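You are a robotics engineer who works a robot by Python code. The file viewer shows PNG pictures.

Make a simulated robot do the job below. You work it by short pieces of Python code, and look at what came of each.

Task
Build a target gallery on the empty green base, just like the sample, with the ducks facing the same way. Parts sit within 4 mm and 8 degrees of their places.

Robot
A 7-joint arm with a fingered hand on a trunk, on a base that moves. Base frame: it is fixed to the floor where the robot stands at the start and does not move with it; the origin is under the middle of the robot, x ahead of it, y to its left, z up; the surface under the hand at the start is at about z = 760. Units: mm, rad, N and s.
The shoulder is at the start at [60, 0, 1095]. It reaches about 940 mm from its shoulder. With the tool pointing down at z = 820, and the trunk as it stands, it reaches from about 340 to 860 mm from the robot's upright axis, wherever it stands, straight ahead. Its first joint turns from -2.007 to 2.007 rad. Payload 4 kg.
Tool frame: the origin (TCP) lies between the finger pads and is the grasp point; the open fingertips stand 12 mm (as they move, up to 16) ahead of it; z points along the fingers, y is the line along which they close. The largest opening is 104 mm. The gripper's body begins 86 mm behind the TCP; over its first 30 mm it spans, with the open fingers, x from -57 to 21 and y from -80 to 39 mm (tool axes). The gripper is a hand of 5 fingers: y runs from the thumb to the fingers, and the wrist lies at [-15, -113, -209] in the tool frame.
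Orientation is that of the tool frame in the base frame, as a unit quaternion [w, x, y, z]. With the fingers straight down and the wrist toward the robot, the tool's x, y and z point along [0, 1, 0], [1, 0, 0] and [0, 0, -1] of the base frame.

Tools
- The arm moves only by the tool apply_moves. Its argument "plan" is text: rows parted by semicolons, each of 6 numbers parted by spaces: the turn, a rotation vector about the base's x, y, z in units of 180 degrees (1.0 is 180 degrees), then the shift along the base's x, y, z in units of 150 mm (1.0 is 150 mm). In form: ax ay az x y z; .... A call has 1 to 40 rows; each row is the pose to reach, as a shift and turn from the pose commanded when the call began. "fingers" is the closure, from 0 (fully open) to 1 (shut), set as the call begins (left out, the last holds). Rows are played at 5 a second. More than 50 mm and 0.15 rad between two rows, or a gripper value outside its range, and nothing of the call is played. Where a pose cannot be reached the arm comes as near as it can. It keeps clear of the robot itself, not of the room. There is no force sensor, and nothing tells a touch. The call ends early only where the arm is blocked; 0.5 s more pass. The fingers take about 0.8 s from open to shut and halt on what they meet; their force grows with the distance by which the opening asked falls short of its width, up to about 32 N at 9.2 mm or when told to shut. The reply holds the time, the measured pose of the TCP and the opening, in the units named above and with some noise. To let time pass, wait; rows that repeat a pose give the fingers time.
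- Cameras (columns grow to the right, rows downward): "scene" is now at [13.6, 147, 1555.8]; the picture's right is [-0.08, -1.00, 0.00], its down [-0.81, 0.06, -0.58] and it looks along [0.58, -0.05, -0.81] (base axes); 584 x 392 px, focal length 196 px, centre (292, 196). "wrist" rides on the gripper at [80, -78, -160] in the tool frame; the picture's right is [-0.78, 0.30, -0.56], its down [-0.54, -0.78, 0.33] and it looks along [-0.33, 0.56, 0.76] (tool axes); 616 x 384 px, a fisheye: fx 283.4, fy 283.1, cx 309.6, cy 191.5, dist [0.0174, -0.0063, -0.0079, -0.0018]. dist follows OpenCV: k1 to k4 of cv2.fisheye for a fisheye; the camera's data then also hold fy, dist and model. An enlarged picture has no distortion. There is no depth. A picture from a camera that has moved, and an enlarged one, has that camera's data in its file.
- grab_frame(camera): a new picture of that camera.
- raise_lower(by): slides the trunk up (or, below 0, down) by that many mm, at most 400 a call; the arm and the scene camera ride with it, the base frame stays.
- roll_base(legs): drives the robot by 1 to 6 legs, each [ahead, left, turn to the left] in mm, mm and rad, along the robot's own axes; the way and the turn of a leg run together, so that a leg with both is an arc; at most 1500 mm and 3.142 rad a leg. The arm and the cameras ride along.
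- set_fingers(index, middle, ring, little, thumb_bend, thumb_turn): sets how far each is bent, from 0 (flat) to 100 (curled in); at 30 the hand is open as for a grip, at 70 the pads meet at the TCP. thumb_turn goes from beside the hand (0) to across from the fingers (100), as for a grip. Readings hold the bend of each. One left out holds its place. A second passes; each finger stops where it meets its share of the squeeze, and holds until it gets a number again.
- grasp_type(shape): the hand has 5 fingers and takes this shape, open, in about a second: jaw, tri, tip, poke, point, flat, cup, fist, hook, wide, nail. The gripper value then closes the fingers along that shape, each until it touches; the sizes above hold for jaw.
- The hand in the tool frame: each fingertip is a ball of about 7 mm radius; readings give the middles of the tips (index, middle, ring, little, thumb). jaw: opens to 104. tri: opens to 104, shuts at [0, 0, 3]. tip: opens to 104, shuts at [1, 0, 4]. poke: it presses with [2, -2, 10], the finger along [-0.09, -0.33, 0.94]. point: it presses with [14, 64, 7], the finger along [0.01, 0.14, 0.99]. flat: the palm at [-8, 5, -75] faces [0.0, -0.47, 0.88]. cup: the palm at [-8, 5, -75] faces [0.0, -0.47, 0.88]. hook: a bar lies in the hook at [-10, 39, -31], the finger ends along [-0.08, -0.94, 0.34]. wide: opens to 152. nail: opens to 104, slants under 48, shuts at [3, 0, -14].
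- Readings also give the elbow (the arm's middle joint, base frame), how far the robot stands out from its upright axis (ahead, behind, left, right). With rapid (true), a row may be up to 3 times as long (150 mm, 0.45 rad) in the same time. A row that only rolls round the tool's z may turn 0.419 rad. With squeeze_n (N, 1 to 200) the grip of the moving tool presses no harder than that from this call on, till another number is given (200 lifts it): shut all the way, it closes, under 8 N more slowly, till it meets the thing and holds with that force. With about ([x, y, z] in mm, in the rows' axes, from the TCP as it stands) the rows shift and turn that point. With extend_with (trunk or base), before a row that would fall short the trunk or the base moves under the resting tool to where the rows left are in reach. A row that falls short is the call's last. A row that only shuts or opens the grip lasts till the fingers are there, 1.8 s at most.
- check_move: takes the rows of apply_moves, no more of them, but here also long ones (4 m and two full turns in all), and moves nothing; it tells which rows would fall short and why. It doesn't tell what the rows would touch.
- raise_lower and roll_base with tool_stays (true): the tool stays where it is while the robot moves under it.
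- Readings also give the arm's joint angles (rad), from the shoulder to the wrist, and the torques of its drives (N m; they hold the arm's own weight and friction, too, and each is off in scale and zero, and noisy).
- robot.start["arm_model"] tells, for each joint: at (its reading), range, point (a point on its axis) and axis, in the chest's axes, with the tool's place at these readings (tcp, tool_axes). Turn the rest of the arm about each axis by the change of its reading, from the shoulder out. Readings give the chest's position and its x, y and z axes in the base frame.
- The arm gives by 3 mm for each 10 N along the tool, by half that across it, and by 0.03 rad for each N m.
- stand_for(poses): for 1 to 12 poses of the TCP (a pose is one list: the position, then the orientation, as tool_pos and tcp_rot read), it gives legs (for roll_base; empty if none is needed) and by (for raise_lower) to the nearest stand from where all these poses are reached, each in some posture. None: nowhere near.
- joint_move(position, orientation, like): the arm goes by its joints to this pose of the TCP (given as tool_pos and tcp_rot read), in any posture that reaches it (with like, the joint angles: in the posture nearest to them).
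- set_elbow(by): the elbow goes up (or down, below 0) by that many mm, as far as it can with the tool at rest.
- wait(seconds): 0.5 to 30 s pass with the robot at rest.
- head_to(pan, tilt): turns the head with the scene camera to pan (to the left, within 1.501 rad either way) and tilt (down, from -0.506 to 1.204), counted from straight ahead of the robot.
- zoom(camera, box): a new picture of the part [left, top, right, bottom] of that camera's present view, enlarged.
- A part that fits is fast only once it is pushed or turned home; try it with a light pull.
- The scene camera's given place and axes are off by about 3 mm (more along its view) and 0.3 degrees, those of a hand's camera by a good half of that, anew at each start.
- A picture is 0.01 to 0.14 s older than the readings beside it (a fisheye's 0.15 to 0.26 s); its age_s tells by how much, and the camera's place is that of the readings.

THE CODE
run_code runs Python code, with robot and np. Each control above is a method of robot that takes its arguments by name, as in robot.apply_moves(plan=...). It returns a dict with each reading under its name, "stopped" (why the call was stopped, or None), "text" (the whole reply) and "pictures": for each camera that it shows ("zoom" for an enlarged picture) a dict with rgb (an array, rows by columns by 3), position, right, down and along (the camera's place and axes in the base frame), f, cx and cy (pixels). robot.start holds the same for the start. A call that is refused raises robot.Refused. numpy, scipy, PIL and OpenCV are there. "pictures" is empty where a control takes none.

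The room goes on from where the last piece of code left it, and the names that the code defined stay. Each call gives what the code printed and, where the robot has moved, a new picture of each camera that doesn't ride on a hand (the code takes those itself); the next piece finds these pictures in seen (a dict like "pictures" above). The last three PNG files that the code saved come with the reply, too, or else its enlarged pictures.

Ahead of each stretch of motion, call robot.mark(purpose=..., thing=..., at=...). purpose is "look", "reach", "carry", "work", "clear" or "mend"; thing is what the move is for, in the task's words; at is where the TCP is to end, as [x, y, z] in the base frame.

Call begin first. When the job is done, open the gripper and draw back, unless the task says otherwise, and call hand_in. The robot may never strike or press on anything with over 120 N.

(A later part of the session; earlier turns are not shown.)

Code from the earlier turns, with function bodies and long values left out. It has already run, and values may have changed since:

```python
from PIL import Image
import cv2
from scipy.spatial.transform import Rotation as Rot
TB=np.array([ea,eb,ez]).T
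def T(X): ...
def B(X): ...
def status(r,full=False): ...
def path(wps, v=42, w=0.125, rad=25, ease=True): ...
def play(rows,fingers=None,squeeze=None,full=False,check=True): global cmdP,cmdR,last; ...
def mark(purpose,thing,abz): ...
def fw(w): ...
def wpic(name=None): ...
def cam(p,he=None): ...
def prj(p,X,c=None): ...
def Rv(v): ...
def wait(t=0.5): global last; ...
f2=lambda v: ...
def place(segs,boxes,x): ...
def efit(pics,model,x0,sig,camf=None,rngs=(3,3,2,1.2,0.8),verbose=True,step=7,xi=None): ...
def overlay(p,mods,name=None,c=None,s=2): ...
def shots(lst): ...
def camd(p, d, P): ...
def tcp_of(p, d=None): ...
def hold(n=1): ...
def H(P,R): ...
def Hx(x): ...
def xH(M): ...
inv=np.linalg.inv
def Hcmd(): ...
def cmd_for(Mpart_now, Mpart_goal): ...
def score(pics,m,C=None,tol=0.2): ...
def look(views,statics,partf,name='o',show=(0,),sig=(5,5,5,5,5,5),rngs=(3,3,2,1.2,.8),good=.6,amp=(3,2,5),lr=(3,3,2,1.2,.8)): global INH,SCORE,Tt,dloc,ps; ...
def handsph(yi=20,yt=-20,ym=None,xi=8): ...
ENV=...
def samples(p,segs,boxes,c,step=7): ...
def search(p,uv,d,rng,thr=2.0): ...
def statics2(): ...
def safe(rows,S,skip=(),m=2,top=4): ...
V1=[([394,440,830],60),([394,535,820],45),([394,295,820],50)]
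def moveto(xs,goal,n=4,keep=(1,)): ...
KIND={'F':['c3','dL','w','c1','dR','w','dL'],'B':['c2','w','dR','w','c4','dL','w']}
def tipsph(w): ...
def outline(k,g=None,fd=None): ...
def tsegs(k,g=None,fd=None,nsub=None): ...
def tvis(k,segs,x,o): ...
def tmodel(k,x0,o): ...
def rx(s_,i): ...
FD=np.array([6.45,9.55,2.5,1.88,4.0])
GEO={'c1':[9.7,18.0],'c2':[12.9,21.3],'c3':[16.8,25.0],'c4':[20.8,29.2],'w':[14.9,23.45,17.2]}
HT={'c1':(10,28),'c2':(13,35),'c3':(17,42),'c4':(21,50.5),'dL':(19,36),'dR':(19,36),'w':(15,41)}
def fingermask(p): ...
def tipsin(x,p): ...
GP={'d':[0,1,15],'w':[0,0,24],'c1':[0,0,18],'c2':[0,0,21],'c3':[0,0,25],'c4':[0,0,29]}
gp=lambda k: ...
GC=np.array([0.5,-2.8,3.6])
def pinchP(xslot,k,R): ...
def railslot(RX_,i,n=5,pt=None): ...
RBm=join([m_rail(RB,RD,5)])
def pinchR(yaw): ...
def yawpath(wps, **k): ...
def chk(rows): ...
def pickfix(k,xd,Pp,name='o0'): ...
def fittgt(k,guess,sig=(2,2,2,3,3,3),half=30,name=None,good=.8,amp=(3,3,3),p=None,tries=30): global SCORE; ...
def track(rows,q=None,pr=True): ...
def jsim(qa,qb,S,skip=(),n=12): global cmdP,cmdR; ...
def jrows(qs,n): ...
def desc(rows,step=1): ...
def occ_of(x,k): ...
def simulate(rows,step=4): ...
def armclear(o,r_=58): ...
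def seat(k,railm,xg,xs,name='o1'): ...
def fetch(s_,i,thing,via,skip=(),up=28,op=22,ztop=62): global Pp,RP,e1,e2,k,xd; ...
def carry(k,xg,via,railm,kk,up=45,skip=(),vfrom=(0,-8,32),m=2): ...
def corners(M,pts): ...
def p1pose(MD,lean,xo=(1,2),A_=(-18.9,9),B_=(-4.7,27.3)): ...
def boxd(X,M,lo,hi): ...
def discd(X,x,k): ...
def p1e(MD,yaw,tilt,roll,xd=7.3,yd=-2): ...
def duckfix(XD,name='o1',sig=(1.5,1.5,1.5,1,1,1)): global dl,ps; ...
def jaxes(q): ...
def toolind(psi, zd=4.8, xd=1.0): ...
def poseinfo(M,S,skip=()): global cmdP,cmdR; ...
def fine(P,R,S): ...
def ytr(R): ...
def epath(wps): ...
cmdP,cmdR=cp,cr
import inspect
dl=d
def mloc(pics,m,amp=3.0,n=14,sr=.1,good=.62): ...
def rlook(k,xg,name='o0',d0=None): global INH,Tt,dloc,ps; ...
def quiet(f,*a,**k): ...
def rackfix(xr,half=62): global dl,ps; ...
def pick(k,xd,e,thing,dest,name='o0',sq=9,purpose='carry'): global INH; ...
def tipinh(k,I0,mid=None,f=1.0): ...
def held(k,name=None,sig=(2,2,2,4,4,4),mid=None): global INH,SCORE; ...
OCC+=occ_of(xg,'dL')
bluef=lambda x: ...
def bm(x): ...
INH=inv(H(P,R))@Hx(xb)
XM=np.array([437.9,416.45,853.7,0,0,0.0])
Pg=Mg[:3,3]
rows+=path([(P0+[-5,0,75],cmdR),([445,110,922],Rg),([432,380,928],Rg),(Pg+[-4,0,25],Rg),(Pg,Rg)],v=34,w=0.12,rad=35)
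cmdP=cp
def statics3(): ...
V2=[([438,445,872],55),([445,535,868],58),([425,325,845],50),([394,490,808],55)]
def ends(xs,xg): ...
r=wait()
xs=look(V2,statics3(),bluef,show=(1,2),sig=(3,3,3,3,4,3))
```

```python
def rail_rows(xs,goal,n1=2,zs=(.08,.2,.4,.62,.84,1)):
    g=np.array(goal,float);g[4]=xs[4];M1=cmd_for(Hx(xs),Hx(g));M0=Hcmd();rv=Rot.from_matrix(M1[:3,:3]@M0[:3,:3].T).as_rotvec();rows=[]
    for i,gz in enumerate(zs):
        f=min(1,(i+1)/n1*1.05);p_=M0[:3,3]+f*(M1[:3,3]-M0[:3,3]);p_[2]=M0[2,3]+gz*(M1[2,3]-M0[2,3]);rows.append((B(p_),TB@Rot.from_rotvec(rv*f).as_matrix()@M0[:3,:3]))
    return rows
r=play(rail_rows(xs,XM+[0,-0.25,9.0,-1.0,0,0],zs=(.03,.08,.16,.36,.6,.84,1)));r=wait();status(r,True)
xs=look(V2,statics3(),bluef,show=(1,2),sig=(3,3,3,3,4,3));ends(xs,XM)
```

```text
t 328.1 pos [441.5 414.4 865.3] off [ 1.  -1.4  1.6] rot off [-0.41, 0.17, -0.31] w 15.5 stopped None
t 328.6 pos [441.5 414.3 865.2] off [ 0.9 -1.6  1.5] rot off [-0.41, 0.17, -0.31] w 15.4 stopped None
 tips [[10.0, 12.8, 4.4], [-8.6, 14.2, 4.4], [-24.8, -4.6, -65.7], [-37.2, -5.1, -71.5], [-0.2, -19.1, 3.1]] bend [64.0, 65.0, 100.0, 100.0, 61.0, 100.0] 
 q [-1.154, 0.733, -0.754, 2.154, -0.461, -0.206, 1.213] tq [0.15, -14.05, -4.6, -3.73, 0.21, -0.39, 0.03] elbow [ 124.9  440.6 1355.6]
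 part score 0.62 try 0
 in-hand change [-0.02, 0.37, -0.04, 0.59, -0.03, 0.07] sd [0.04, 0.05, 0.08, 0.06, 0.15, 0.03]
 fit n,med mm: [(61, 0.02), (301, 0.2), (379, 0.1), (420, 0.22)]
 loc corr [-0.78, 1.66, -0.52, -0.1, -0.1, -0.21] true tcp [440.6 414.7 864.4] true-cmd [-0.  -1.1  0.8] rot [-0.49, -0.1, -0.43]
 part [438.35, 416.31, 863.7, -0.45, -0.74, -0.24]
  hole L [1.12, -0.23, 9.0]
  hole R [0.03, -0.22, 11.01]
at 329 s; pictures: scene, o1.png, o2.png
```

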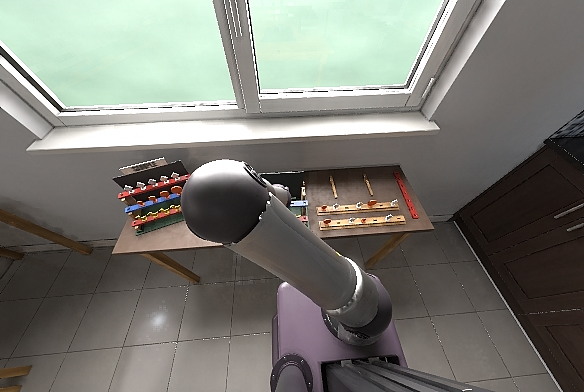

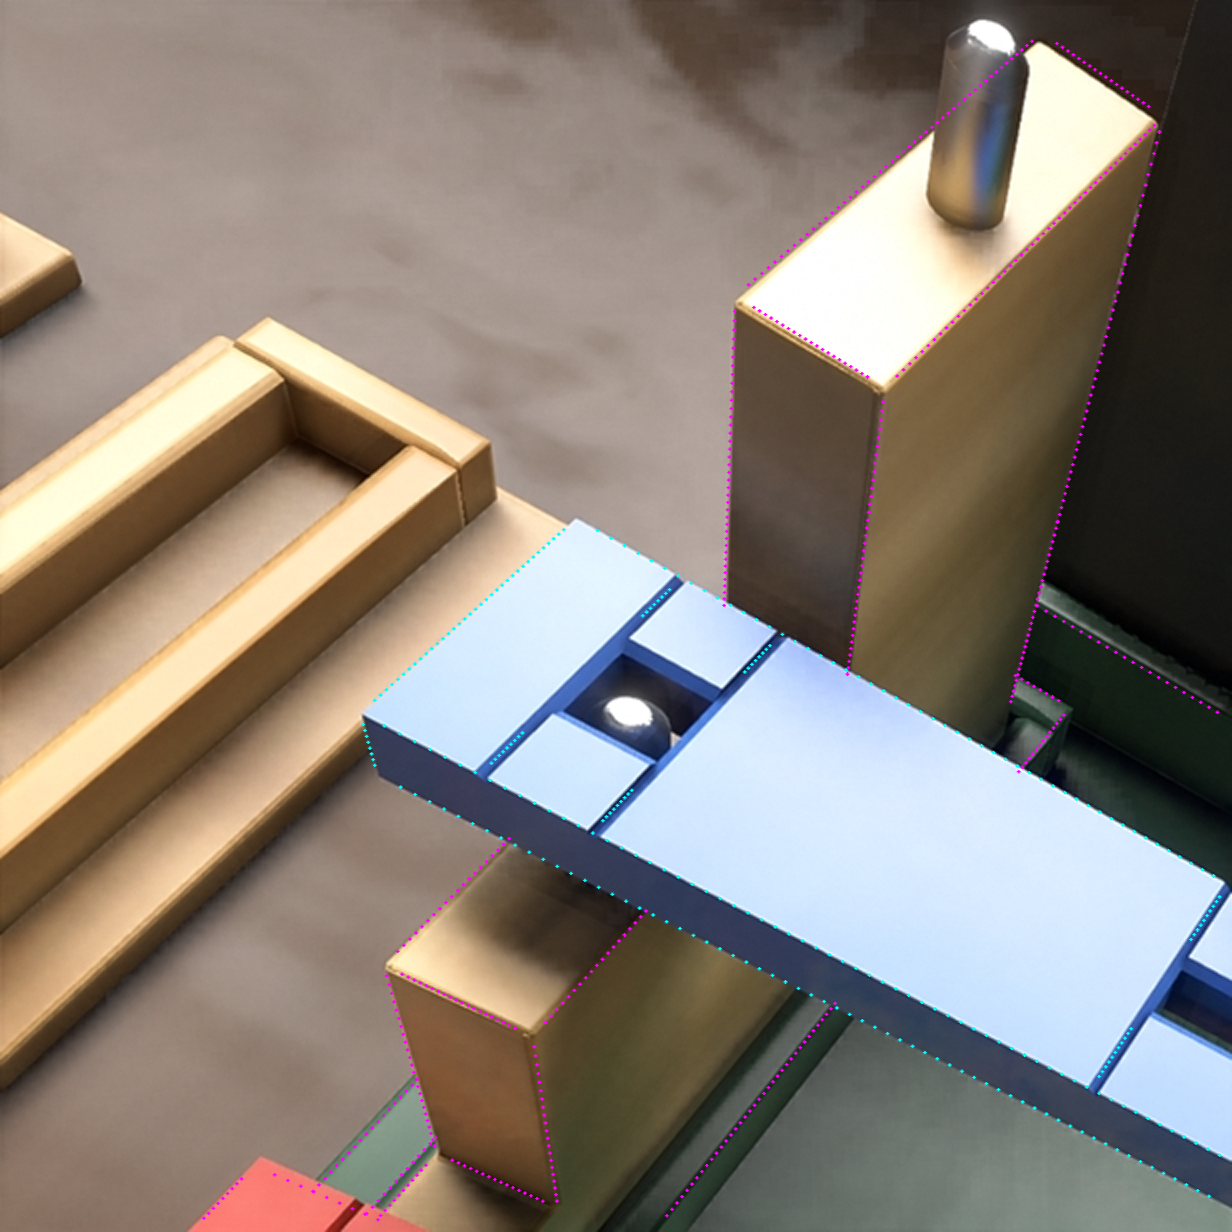

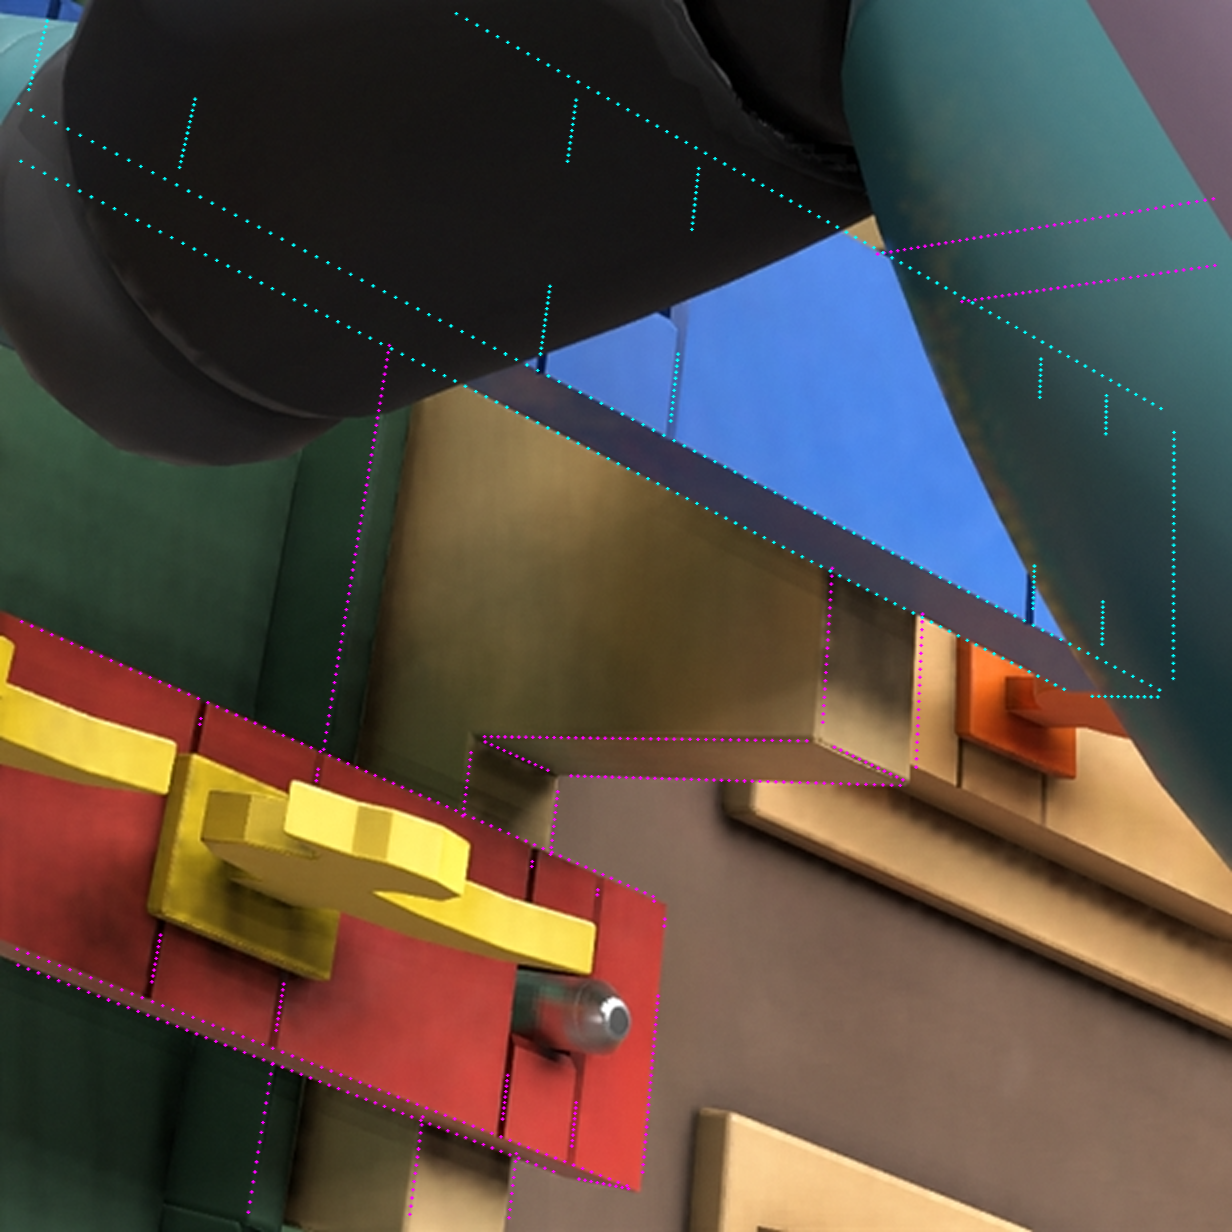

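```python
r=play(rail_rows(xs,XM+[0,-0.1,-0.2,0,0,0.0],zs=(.15,.4,.68,.9,1)));r=wait();status(r,True)
xs=look(V2,statics3(),bluef,show=(1,2),sig=(3,3,3,3,4,3));ends(xs,XM)
```

```text
t 330.0 pos [439.8 415.  854.8] off [-0.4 -0.9  1.3] rot off [-0.18, -0.07, -0.07] w 15.5 stopped None
t 330.5 pos [439.7 414.8 854.7] off [-0.4 -1.1  1.2] rot off [-0.27, -0.0, -0.07] w 15.6 stopped None
 tips [[10.0, 12.8, 4.4], [-8.6, 14.2, 4.4], [-24.8, -4.6, -65.7], [-37.2, -5.1, -71.5], [-0.2, -19.1, 3.1]] bend [64.0, 65.0, 100.0, 100.0, 61.0, 100.0] 
 q [-1.145, 0.77, -0.745, 2.154, -0.445, -0.25, 1.213] tq [0.18, -14.4, -4.52, -2.96, 0.21, -0.37, 0.04] elbow [ 127.4  449.2 1345.9]
 part score 0.63 try 0
 in-hand change [0.26, -0.6, 0.13, -0.22, 1.0, -0.19] sd [0.04, 0.05, 0.08, 0.06, 0.14, 0.03]
 fit n,med mm: [(58, 0.04), (303, 0.18), (365, 0.1), (406, 0.26)]
 loc corr [0.67, 0.14, -0.5, -0.06, 0.04, -0.17] true tcp [440.2 415.9 854.1] true-cmd [ 0.  -0.   0.6] rot [-0.39, -0.07, -0.2]
 part [438.2, 416.86, 853.5, -0.13, 0.3, 0.04]
  hole L [0.17, 0.38, -0.48]
  hole R [0.33, 0.38, 0.08]
at 330 s; pictures: scene, o1.png, o2.png
```

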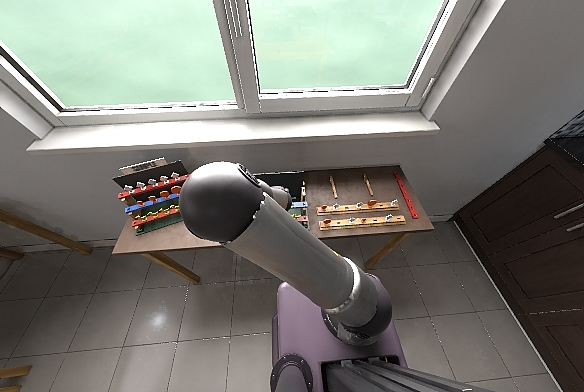

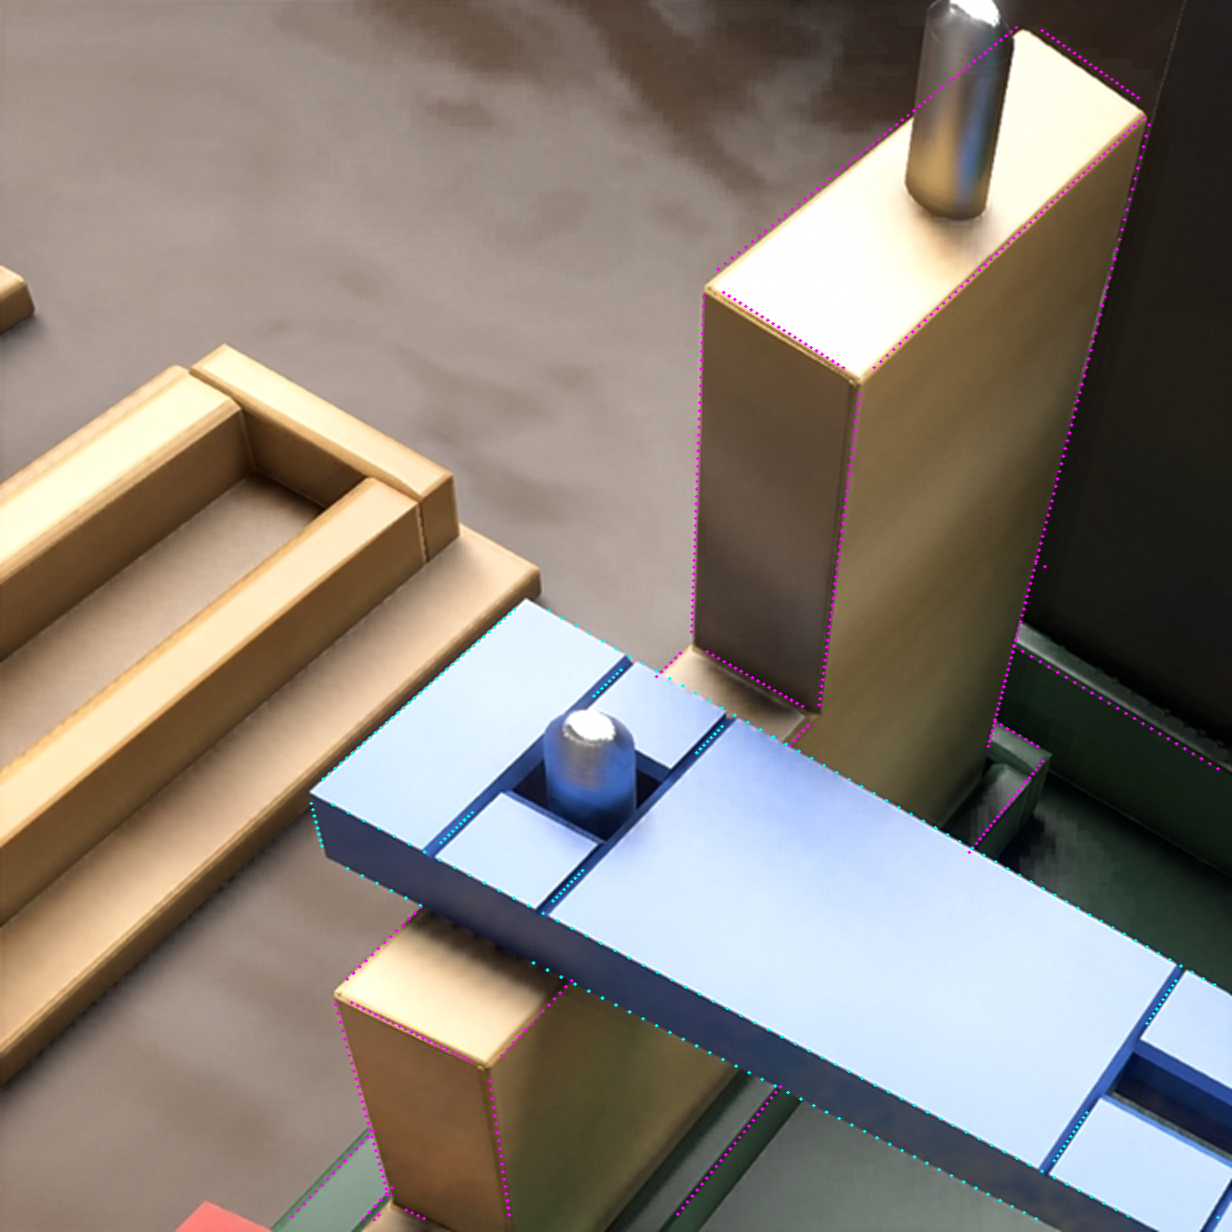

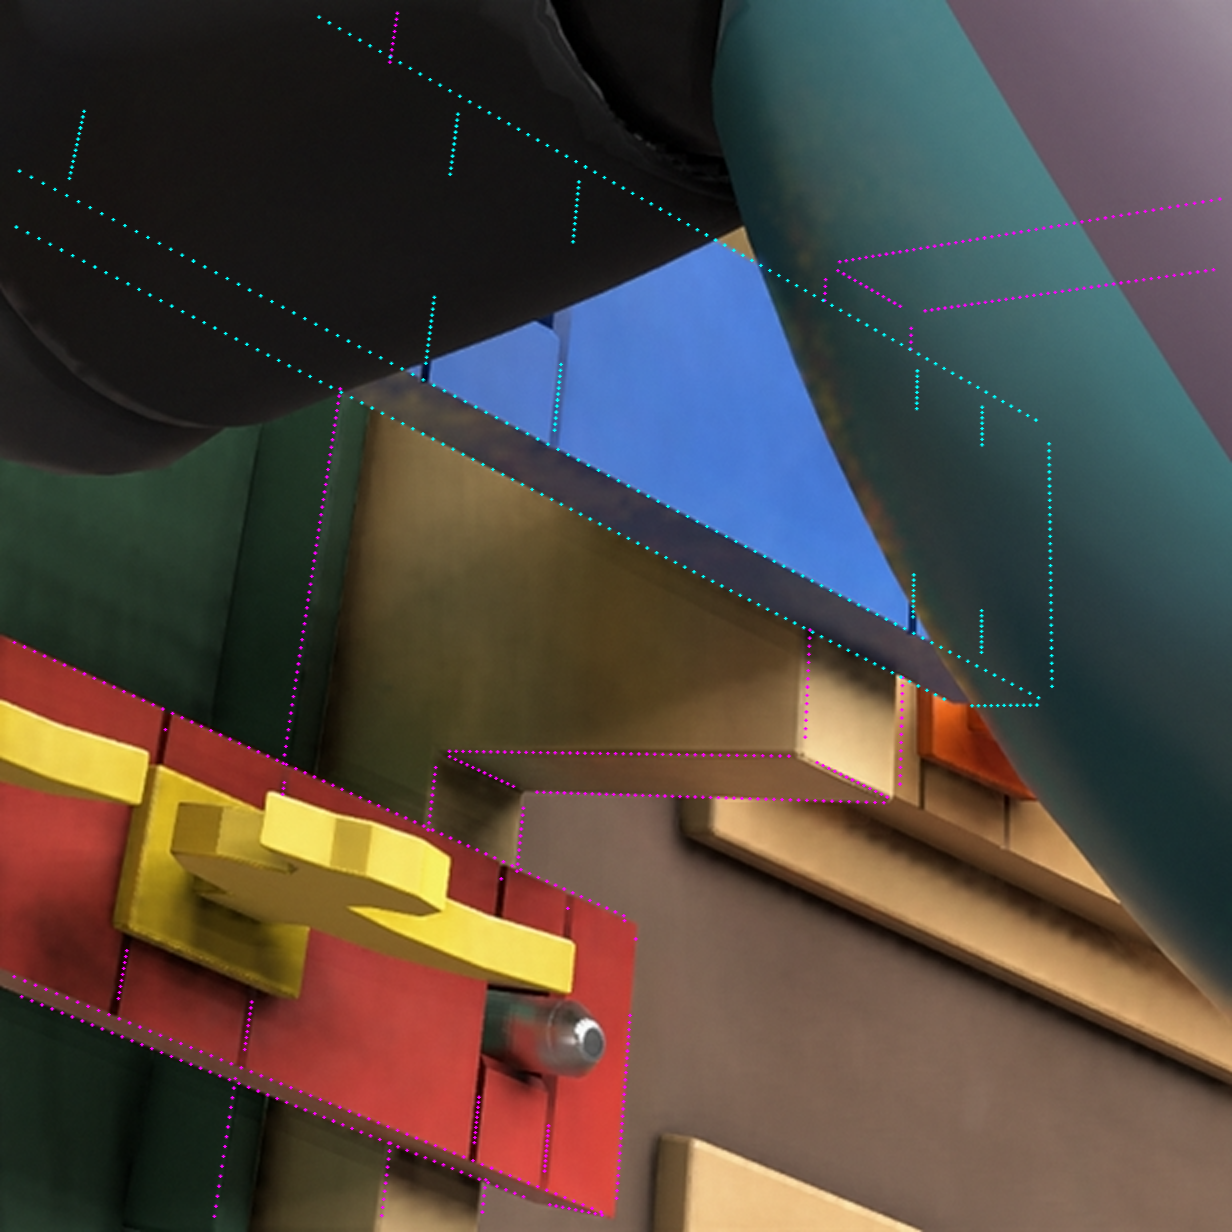

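```python
RM=np.array([438.15,416.8,853.6,0,0,0.03]);RMm=bluef(RM)
k=KIND['F'][3];xd=rx('F',3);RP=pinchR(0.6);Pp=pinchP(xd,k,RP);P0=T(cmdP);print(k,Pp)
Ph=Pp+[0,0,50]
rows=hold(2)+path([(P0+[-2,0,30],cmdR),([415,330,915],cmdR),([385,90,885],RP),(Ph,RP)],v=44,w=0.14,rad=35)
safe(rows,handsph(27,-28,27),top=5);assert armclear(simulate(rows))>25
poseinfo(H(Ph,TB.T@RP),handsph(59,-60,59))
ENV['railM']=([426,275,843.8],[450.3,558,853.7])
mark('reach','smallest disc',Pp)
r=play(rows,fingers=fw(38));last=robot.grasp_type(shape='tip');status(last,True)
rows=hold(1)+path([(Pp,RP)],v=18);safe(rows,tipsph(22),skip=('F3',))
r=play(rows,fingers=fw(22));r=wait();status(r,True)
e1,e2=pickfix(k,xd,Pp)
```

```text
c1 [381.6  27.2 800.1]
 clearance [('D2', (9.0, 0.0, [0, -28, 3])), ('pinR', (16.7, 6.3, [-9, 46, -6])), ('sideRt', (18.3, 6.3, [-9, 40, -3])), ('wall', (21.5, 0.0, [-9, 54, -30])), ('D3', (22.3, 1.7, [0, -31, -4]))]
   min [-1.14, 0.46, -0.96, 2.15, -0.97, -0.97, 0.88] max [-0.08, 0.87, -0.74, 2.42, -0.44, -0.19, 1.22] end [-0.08, 0.87, -0.91, 2.26, -0.97, -0.97, 0.88]
   arm clearance (212, 'wall') joint margin [0.81, 0.77, 1.61, 0.23, 1.89, 1.03, 1.79]
 clearance [('B4', (21.9, 0.0, [-9, 59, 4])), ('B3', (25.4, 0.0, [8, 59, 4])), ('F3', (57.8, 0.0, [0, -60, 3])), ('F2', (59.0, 0.0, [0, -60, 3])), ('rackB', (64.7, 0.0, [8, 59, 4]))]
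t 334.9 pos [379.7  25.6 850.6] off [-1.9 -1.5  0.5] rot off [0.09, -0.08, -0.05] w 37.2 stopped None
t 335.8 pos [379.   24.4 849.6] off [-2.6 -2.7 -0.5] rot off [0.09, -0.08, -0.05] w 98.1 stopped None
 tips [[0.2, 59.2, 2.2], [-8.1, -3.5, -43.7], [-25.2, -7.2, -54.9], [-37.4, -8.7, -61.8], [-0.1, -59.3, 1.1]] bend [30.0, 91.0, 95.0, 96.0, 34.0, 98.0] 
 q [-0.089, 0.883, -0.932, 2.262, -0.977, -0.998, 0.885] tq [0.16, -14.06, -4.45, -2.18, 0.64, -0.57, 0.03] elbow [ 298.2  249.7 1317.3]
 clearance [('rackF', (10.3, 5.7, [0, -18, 3])), ('B3', (26.4, 5.7, [6, 37, -25])), ('table', (26.8, 5.7, [0, -18, 3])), ('rackB', (29.1, 5.7, [1, 27, -5]))]
t 339.4 pos [378.8  24.5 801.2] off [-2.8 -2.7  1.1] rot off [0.09, -0.08, -0.05] w 20.9 stopped None
t 339.9 pos [378.8  24.5 801.3] off [-2.8 -2.7  1.2] rot off [0.09, -0.08, -0.05] w 20.9 stopped None
 tips [[0.3, 16.5, 4.0], [-8.5, -3.7, -47.6], [-25.2, -7.2, -54.9], [-36.3, -8.5, -62.4], [0.0, -19.1, 2.6]] bend [62.0, 93.0, 95.0, 96.0, 63.0, 100.0] 
 q [-0.03, 1.035, -0.826, 2.229, -0.819, -1.059, 0.791] tq [0.04, -15.31, -4.56, -0.78, 0.59, -0.62, 0.06] elbow [ 331.1  237.4 1271.2]
 loc score 0.42 try 7 fit n,med mm: [(442, 0.2)]
 loc corr [0.15, -0.38, 1.44, 0.01, -0.12, -0.0] true tcp [380.3  26.3 802.4] true-cmd [-1.3 -0.9  2.3] rot [0.14, -0.37, 0.13]
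 score 0.71 try 13 err rack [-1.27, -0.86, 2.34] err part [-2.03, 0.15, 4.17] yaw [1.51]
at 340 s; pictures: scene, o0.png
```

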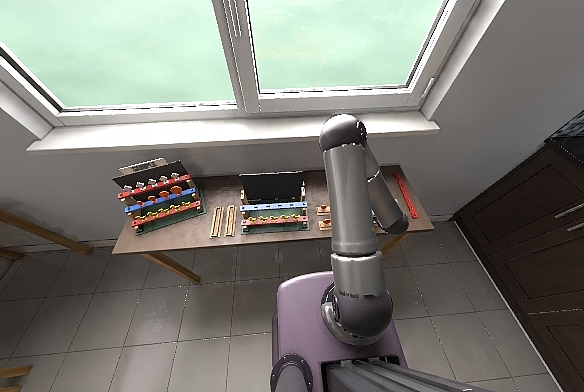

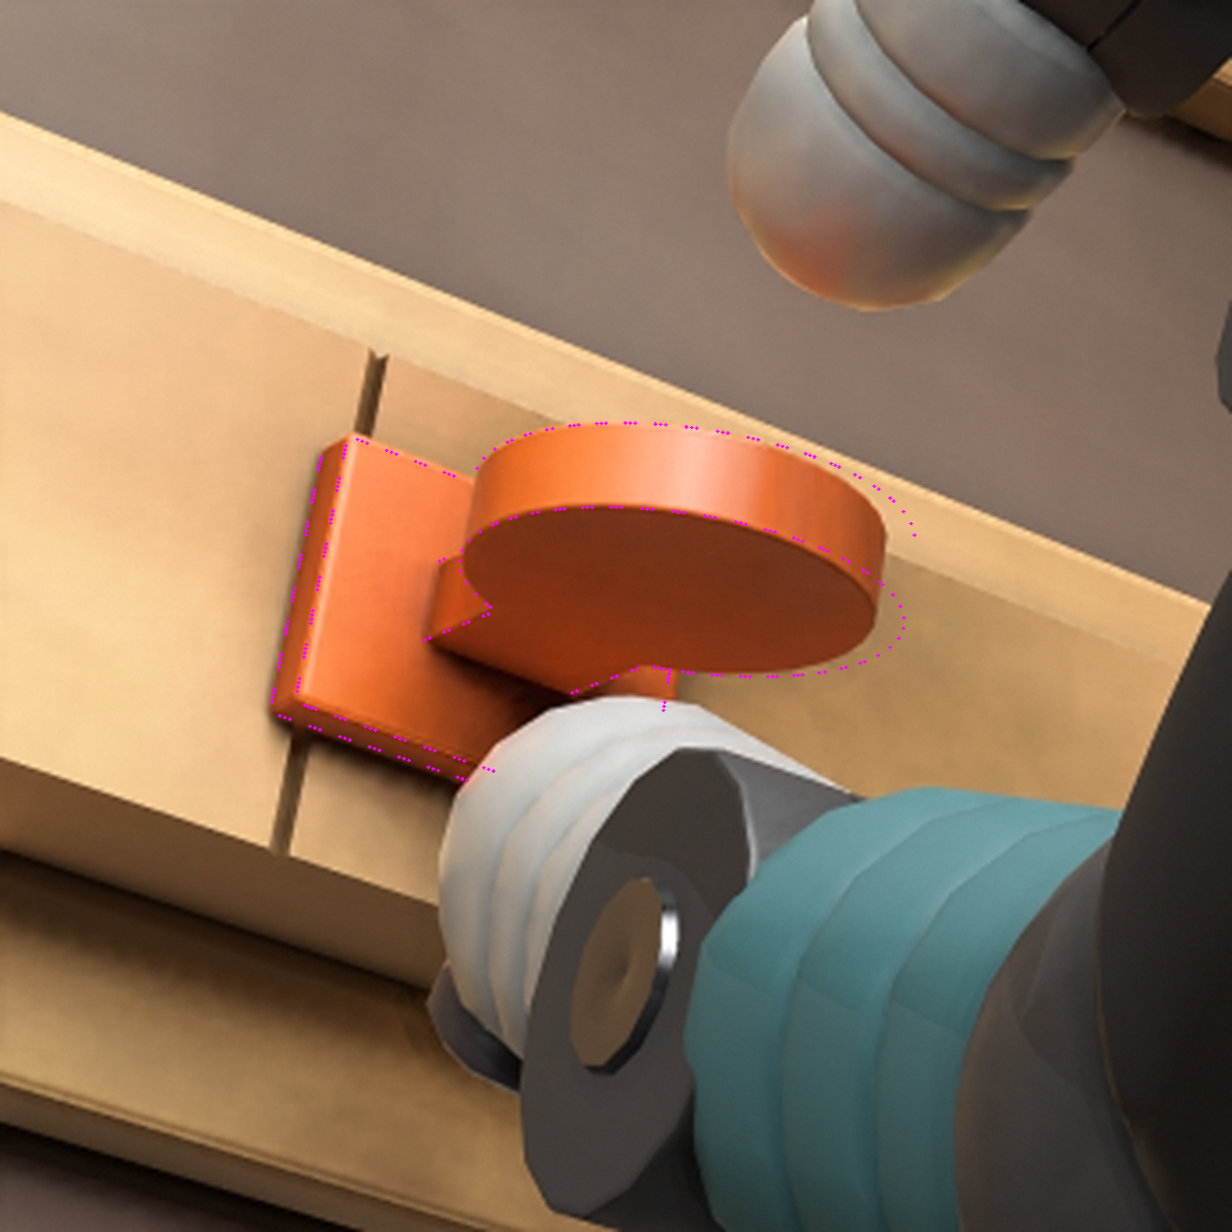

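```python
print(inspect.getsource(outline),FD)
def calib(k,xd,name='o0',half=32,sg=1.0,zs=.6):
    p=shots([((Hx(xd)@[0,0,16,1])[:3],half)])[0];fingermask(p);P,R=tcp_of(p);c=camd(p,dl,P)
    g0=np.array(GEO[k],float);n=len(g0);sg0,nsub=tsegs(k);vis=tvis(k,sg0,xd,c[1])
    mf=lambda x:place(tsegs(k,x[6:],nsub=nsub)[0][vis],[],x[:6])
    best=None;rs=np.random.RandomState(0)
    for i in range(12):
        x0=np.r_[xd,g0];xi=x0+(i>0)*rs.uniform(-1,1,6+n)*np.r_[1,1,0,0,0,2,[1]*n]
        x,sd=efit([p],mf,x0,[1.5,1.5,zs,.3,.3,3]+[sg]*n,lambda x,k_:c,rngs=(2,1.5,1,.6,.5),xi=xi,verbose=False);s=score([p],mf(x),[c])
        if best is None or s>best[0]: best=(s,x,sd)
        if s>.9: break
    s,x,sd=best;print(' calib',round(s,2),f2(x),'d',f2(x-np.r_[xd,g0]),'sd',f2(sd));overlay(p,[mf(x)],name,c);return x
xc=calib(k,xd)
```

```text
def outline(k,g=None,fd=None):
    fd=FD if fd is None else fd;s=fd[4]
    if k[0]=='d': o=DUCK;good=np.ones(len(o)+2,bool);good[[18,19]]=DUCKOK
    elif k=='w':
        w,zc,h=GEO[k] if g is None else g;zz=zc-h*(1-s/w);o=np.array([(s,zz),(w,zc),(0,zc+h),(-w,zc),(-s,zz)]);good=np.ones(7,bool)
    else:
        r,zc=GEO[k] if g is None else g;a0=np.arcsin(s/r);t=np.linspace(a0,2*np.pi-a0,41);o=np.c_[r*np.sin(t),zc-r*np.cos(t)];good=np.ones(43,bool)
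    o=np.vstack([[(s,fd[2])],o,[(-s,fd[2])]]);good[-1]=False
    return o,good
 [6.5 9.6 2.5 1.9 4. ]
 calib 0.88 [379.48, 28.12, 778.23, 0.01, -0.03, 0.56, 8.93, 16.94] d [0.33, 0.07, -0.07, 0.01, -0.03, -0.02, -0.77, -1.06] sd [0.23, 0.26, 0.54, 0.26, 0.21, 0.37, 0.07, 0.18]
at 340 s; pictures: o0.png
```

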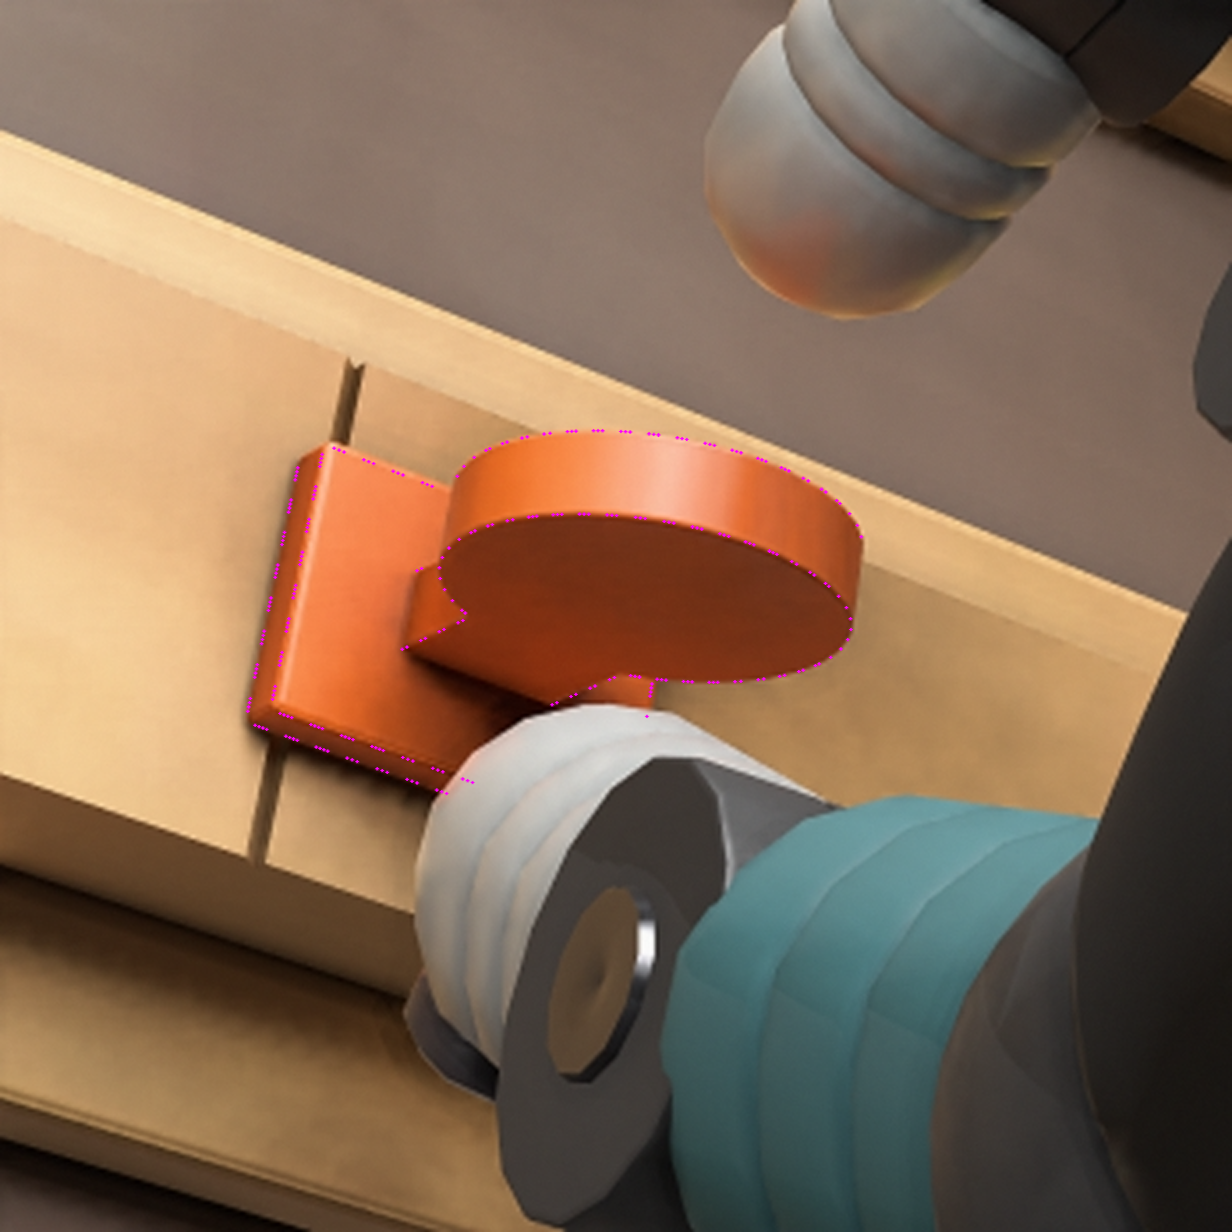

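```python
GEO['c1']=[8.95,16.95];GP['c1']=[0,0,17]
xg=railslot(RM,0,4,50.0);print(xg)
x,s=pick(k,xd,np.array([-1.2,-0.6,2.8]),'smallest disc',xg[:3]+[0,0,21])
```

```text
[438.1 491.8 853.6   0.    0.    0. ]
t 341.3 pos [382.5  28.2 799.5] off [-0.3  0.4  2.2] rot off [0.09, -0.08, -0.05] w 0.1 stopped None
 tips [1.5, 4.1, 3.9] [-0.2, -8.6, 3.2]
t 342.9 pos [382.4  27.6 818.9] off [-0.4 -0.1  1.6] rot off [0.1, -0.25, 0.01] w 0.1 stopped None
 score 0.83 held [382.43, 24.65, 795.88, 5.35, -2.39, 3.31] chg [2.75, -1.01, -2.04, 5.36, -2.34, 2.91] tips [[5.1, 2.4, 18.9], [-7.7, 3.5, 19.1]]
 score 0.82 [1.5, 4.1, 3.9] [-0.2, -8.6, 3.2]
at 343 s; pictures: scene, o0.png
```

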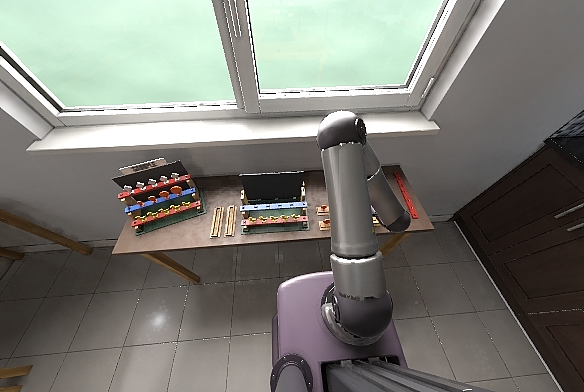

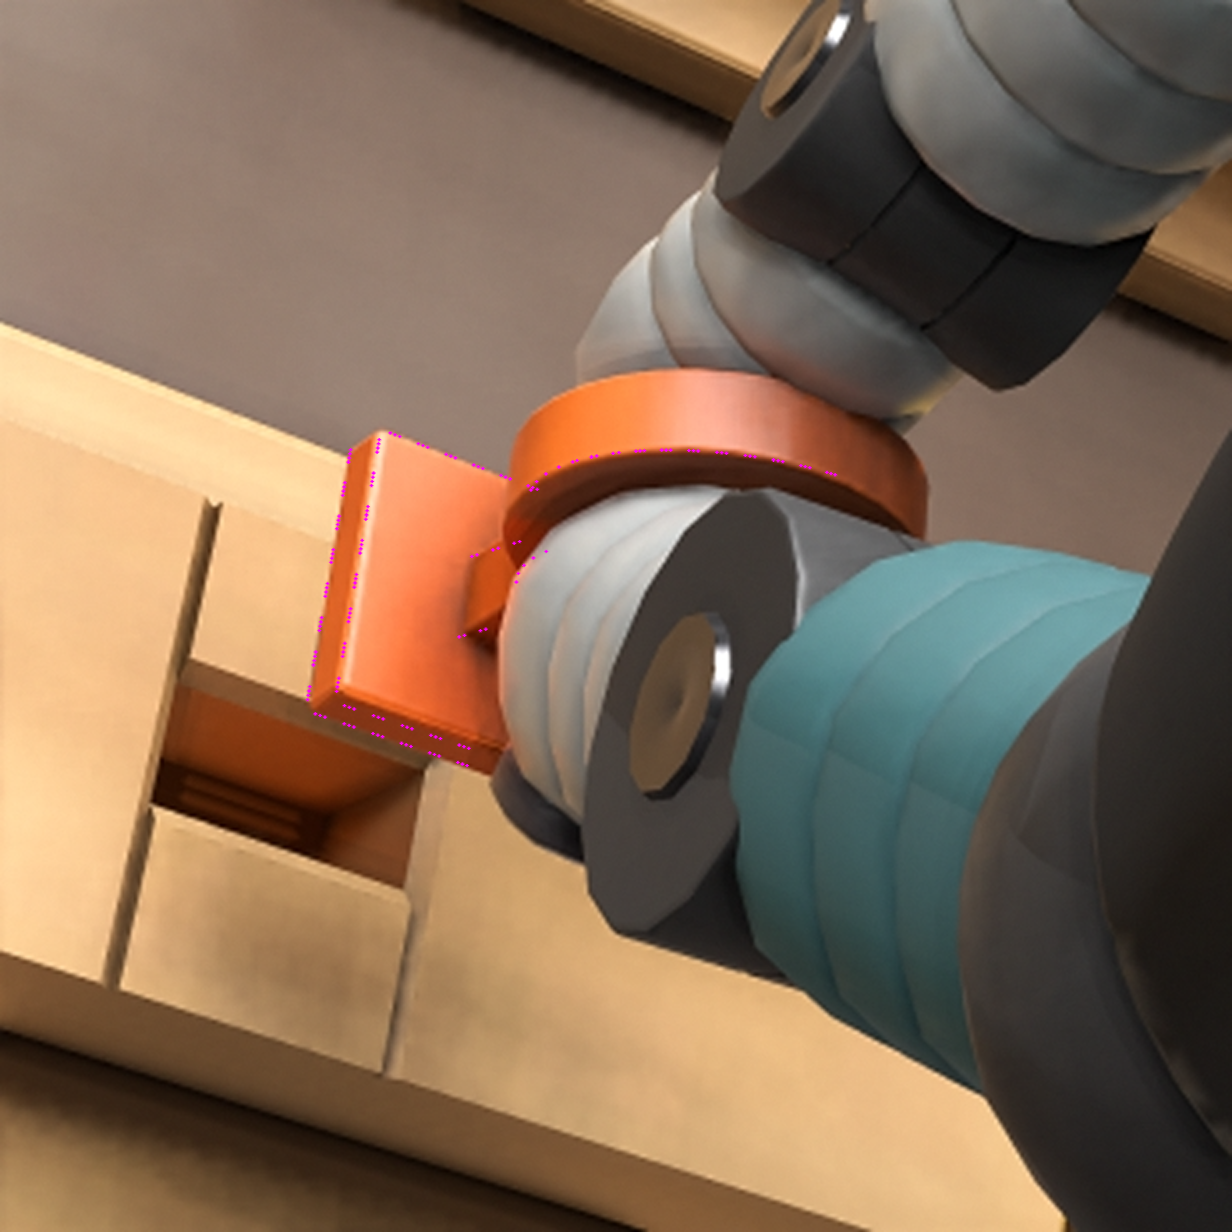

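```python
def fingermask(p,show=None):
    P,R=tcp_of(p);ft=np.array(last['fingertips']);c=cam(p);m=np.zeros(p['rgb'].shape[:2],np.uint8);t=ft[4];ix=ft[0]
    sp=[(t+[0,-.3,0],7.4),(t+[0,-1.5,-4],7.7),(t+[0,-3.5,-8],8.2),(t+[0,-5.5,-12],9.2),(t+[0,-7.5,-16],9.5),(t+[0,-10,-22],10.2),(t+[0,-13.5,-30],11.5),(np.array([0,-30,-50]),17.5),(np.array([-3,-28,-75]),24)]
    for X,r_ in sp:
        Xw=P+R@X;uv=prj(p,Xw,c)[0];rr=r_*p['f']/((Xw-c[1])@c[0])[2];cv2.circle(m,(int(uv[0]),int(uv[1])),int(rr),1,-1)
    p['mask']=m>0
    if show:
        im=p['rgb'].copy();e=cv2.morphologyEx(m,cv2.MORPH_GRADIENT,np.ones((2,2),np.uint8))>0;im[e]=(0,255,0);Image.fromarray(im).resize((1232,1232)).save(show+'.png')
p=shots([((Hx(x)@[0,0,14,1])[:3],32)])[0];fingermask(p,'o1')
```

```text
at 343 s; pictures: o1.png
```

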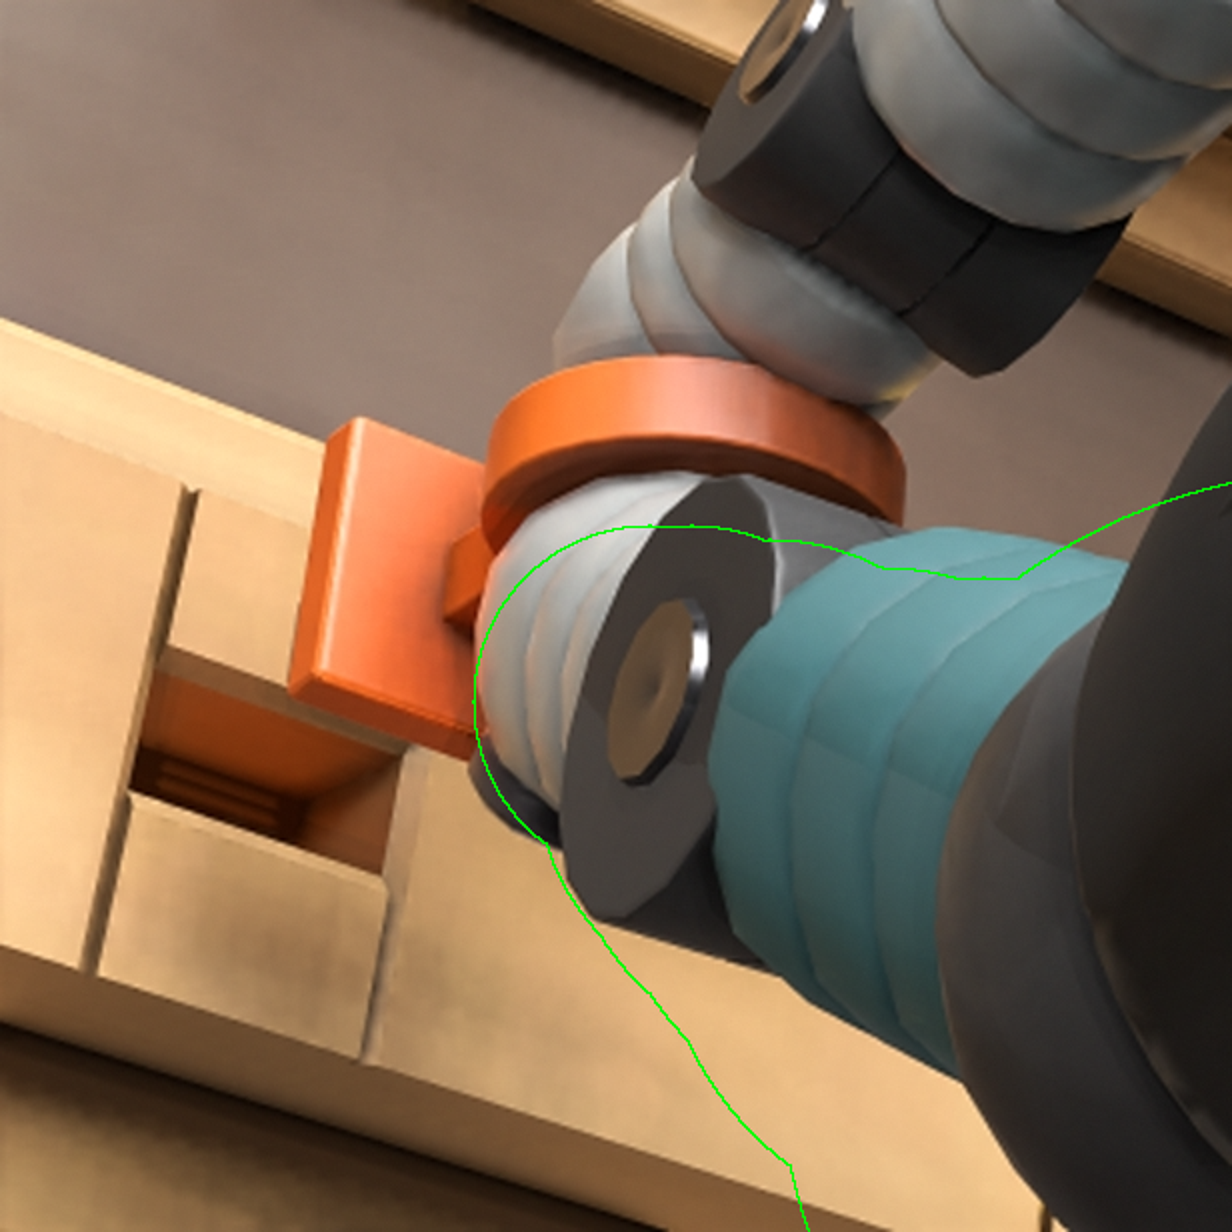

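```python
def fingermask(p,show=None):
    P,R=tcp_of(p);ft=np.array(last['fingertips']);c=cam(p);m=np.zeros(p['rgb'].shape[:2],np.uint8);t=ft[4]+[0,1.6,0]
    sp=[(t+[0,-.3,0],7.8),(t+[0,-1.5,-4],8.2),(t+[0,-3.5,-8],8.6),(t+[0,-5.5,-12],9.6),(t+[0,-7.5,-16],9.8),(t+[0,-10,-22],10.5),(t+[0,-13.5,-30],11.8),(np.array([0,-30,-50]),17.5),(np.array([-3,-28,-75]),24)]
    for X,r_ in sp:
        Xw=P+R@X;uv=prj(p,Xw,c)[0];rr=r_*p['f']/((Xw-c[1])@c[0])[2];cv2.circle(m,(int(uv[0]),int(uv[1])),int(rr),1,-1)
    p['mask']=m>0
def score2(p,m,c=None,tol=.2):
    c=c or cam(p);segs,boxes=m;idx,ts,uv,d=samples(p,segs,boxes,c,7)
    if len(idx)==0: return -1e9,0
    X=segs[idx,0]*(1-ts)+segs[idx,1]*ts;sc=p['f']/np.median(((X-c[1])@c[0])[:,2])
    q,nn,ok=search(p,uv,d,max(3,int(1.0*sc)),thr=3);e=np.abs(((q-uv)*nn).sum(1));g=(ok&(e<max(.8,tol*sc))).sum()
    return g-.5*(len(idx)-g),g/len(idx)
import time
def held(k,name=None,sig=(2,2,2,4,4,4),mid=None,n=36,verbose=True):
    global INH,SCORE
    W=wpic();P,R=tcp_of(W);g=xH(H(P,R)@INH);I1=tipinh(k,INH,mid,0)
    p=shots([((H(P,R)@I1@[0,0,HT[k][1]*.4,1])[:3],30 if k not in('c4','c3','w') else 37)])[0];fingermask(p);P,R=tcp_of(p);o=cam(p)[1]
    Is=[I1,tipinh(k,INH,mid,1),tipinh(k,INH,mid,.5),INH];rs=np.random.RandomState(2);res=[]
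    G=[xH(H(P,R)@I) for I in Is];mfs=[tmodel(k,g_,o) for g_ in G]
    for i in range(n):
        g0=G[i%4];mf=mfs[i%4];piv=(Hx(g0)@np.r_[gp(k),1])[:3];f=min(1.3,.4+i*.04)*(i>3)
        r=rs.uniform(-1,1,3)*[3,4,4]*f;t=rs.uniform(-1,1,3)*[1.2,1.6,0]*f
        gi=xH(H(piv+t,np.eye(3))@H([0,0,0],Rv(r))@H(-piv,np.eye(3))@Hx(g0))
        try: x,sd=efit([p],mf,g0,sig,rngs=(2,1.5,1,.6),xi=gi,verbose=False)
        except Exception: continue
        res.append((*score2(p,mf(x)),x))
    res.sort(key=lambda r_:-r_[0]);x=res[0][2];mf=tmodel(k,x,o);x,sd=efit([p],mf,x,sig,rngs=(.8,.5,.4),xi=x,verbose=False)
    SCORE=score2(p,mf(x))[1];INH=inv(H(P,R))@Hx(x)
    if name: overlay(p,[mf(x)],name)
    print(' score %.2f'%SCORE,[int(r_[0]) for r_ in res[:6]],'held',f2(x),'chg',f2(x-g),'tips',np.round(tipsin(x,p),1).tolist());return x,p
P,R=tcp_of(wpic());INH=inv(H(P,R))@H(P+R@GC-Rv(xd[3:])@gp(k),Rv(xd[3:]))
t0=time.time();x,p=held(k,'o0',sig=(2,2,2,5,5,6));print(time.time()-t0)
```

```text
score 0.89 [104, 104, 100, 99, 99, 66] held [380.8, 25.5, 798.92, -0.86, 5.35, -0.52] chg [1.13, -0.16, 0.99, -0.86, 5.35, -1.1] tips [[4.3, -0.1, 16.7], [-8.4, 0.1, 15.3]]
10.841748476028442
at 343 s; pictures: o0.png
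```

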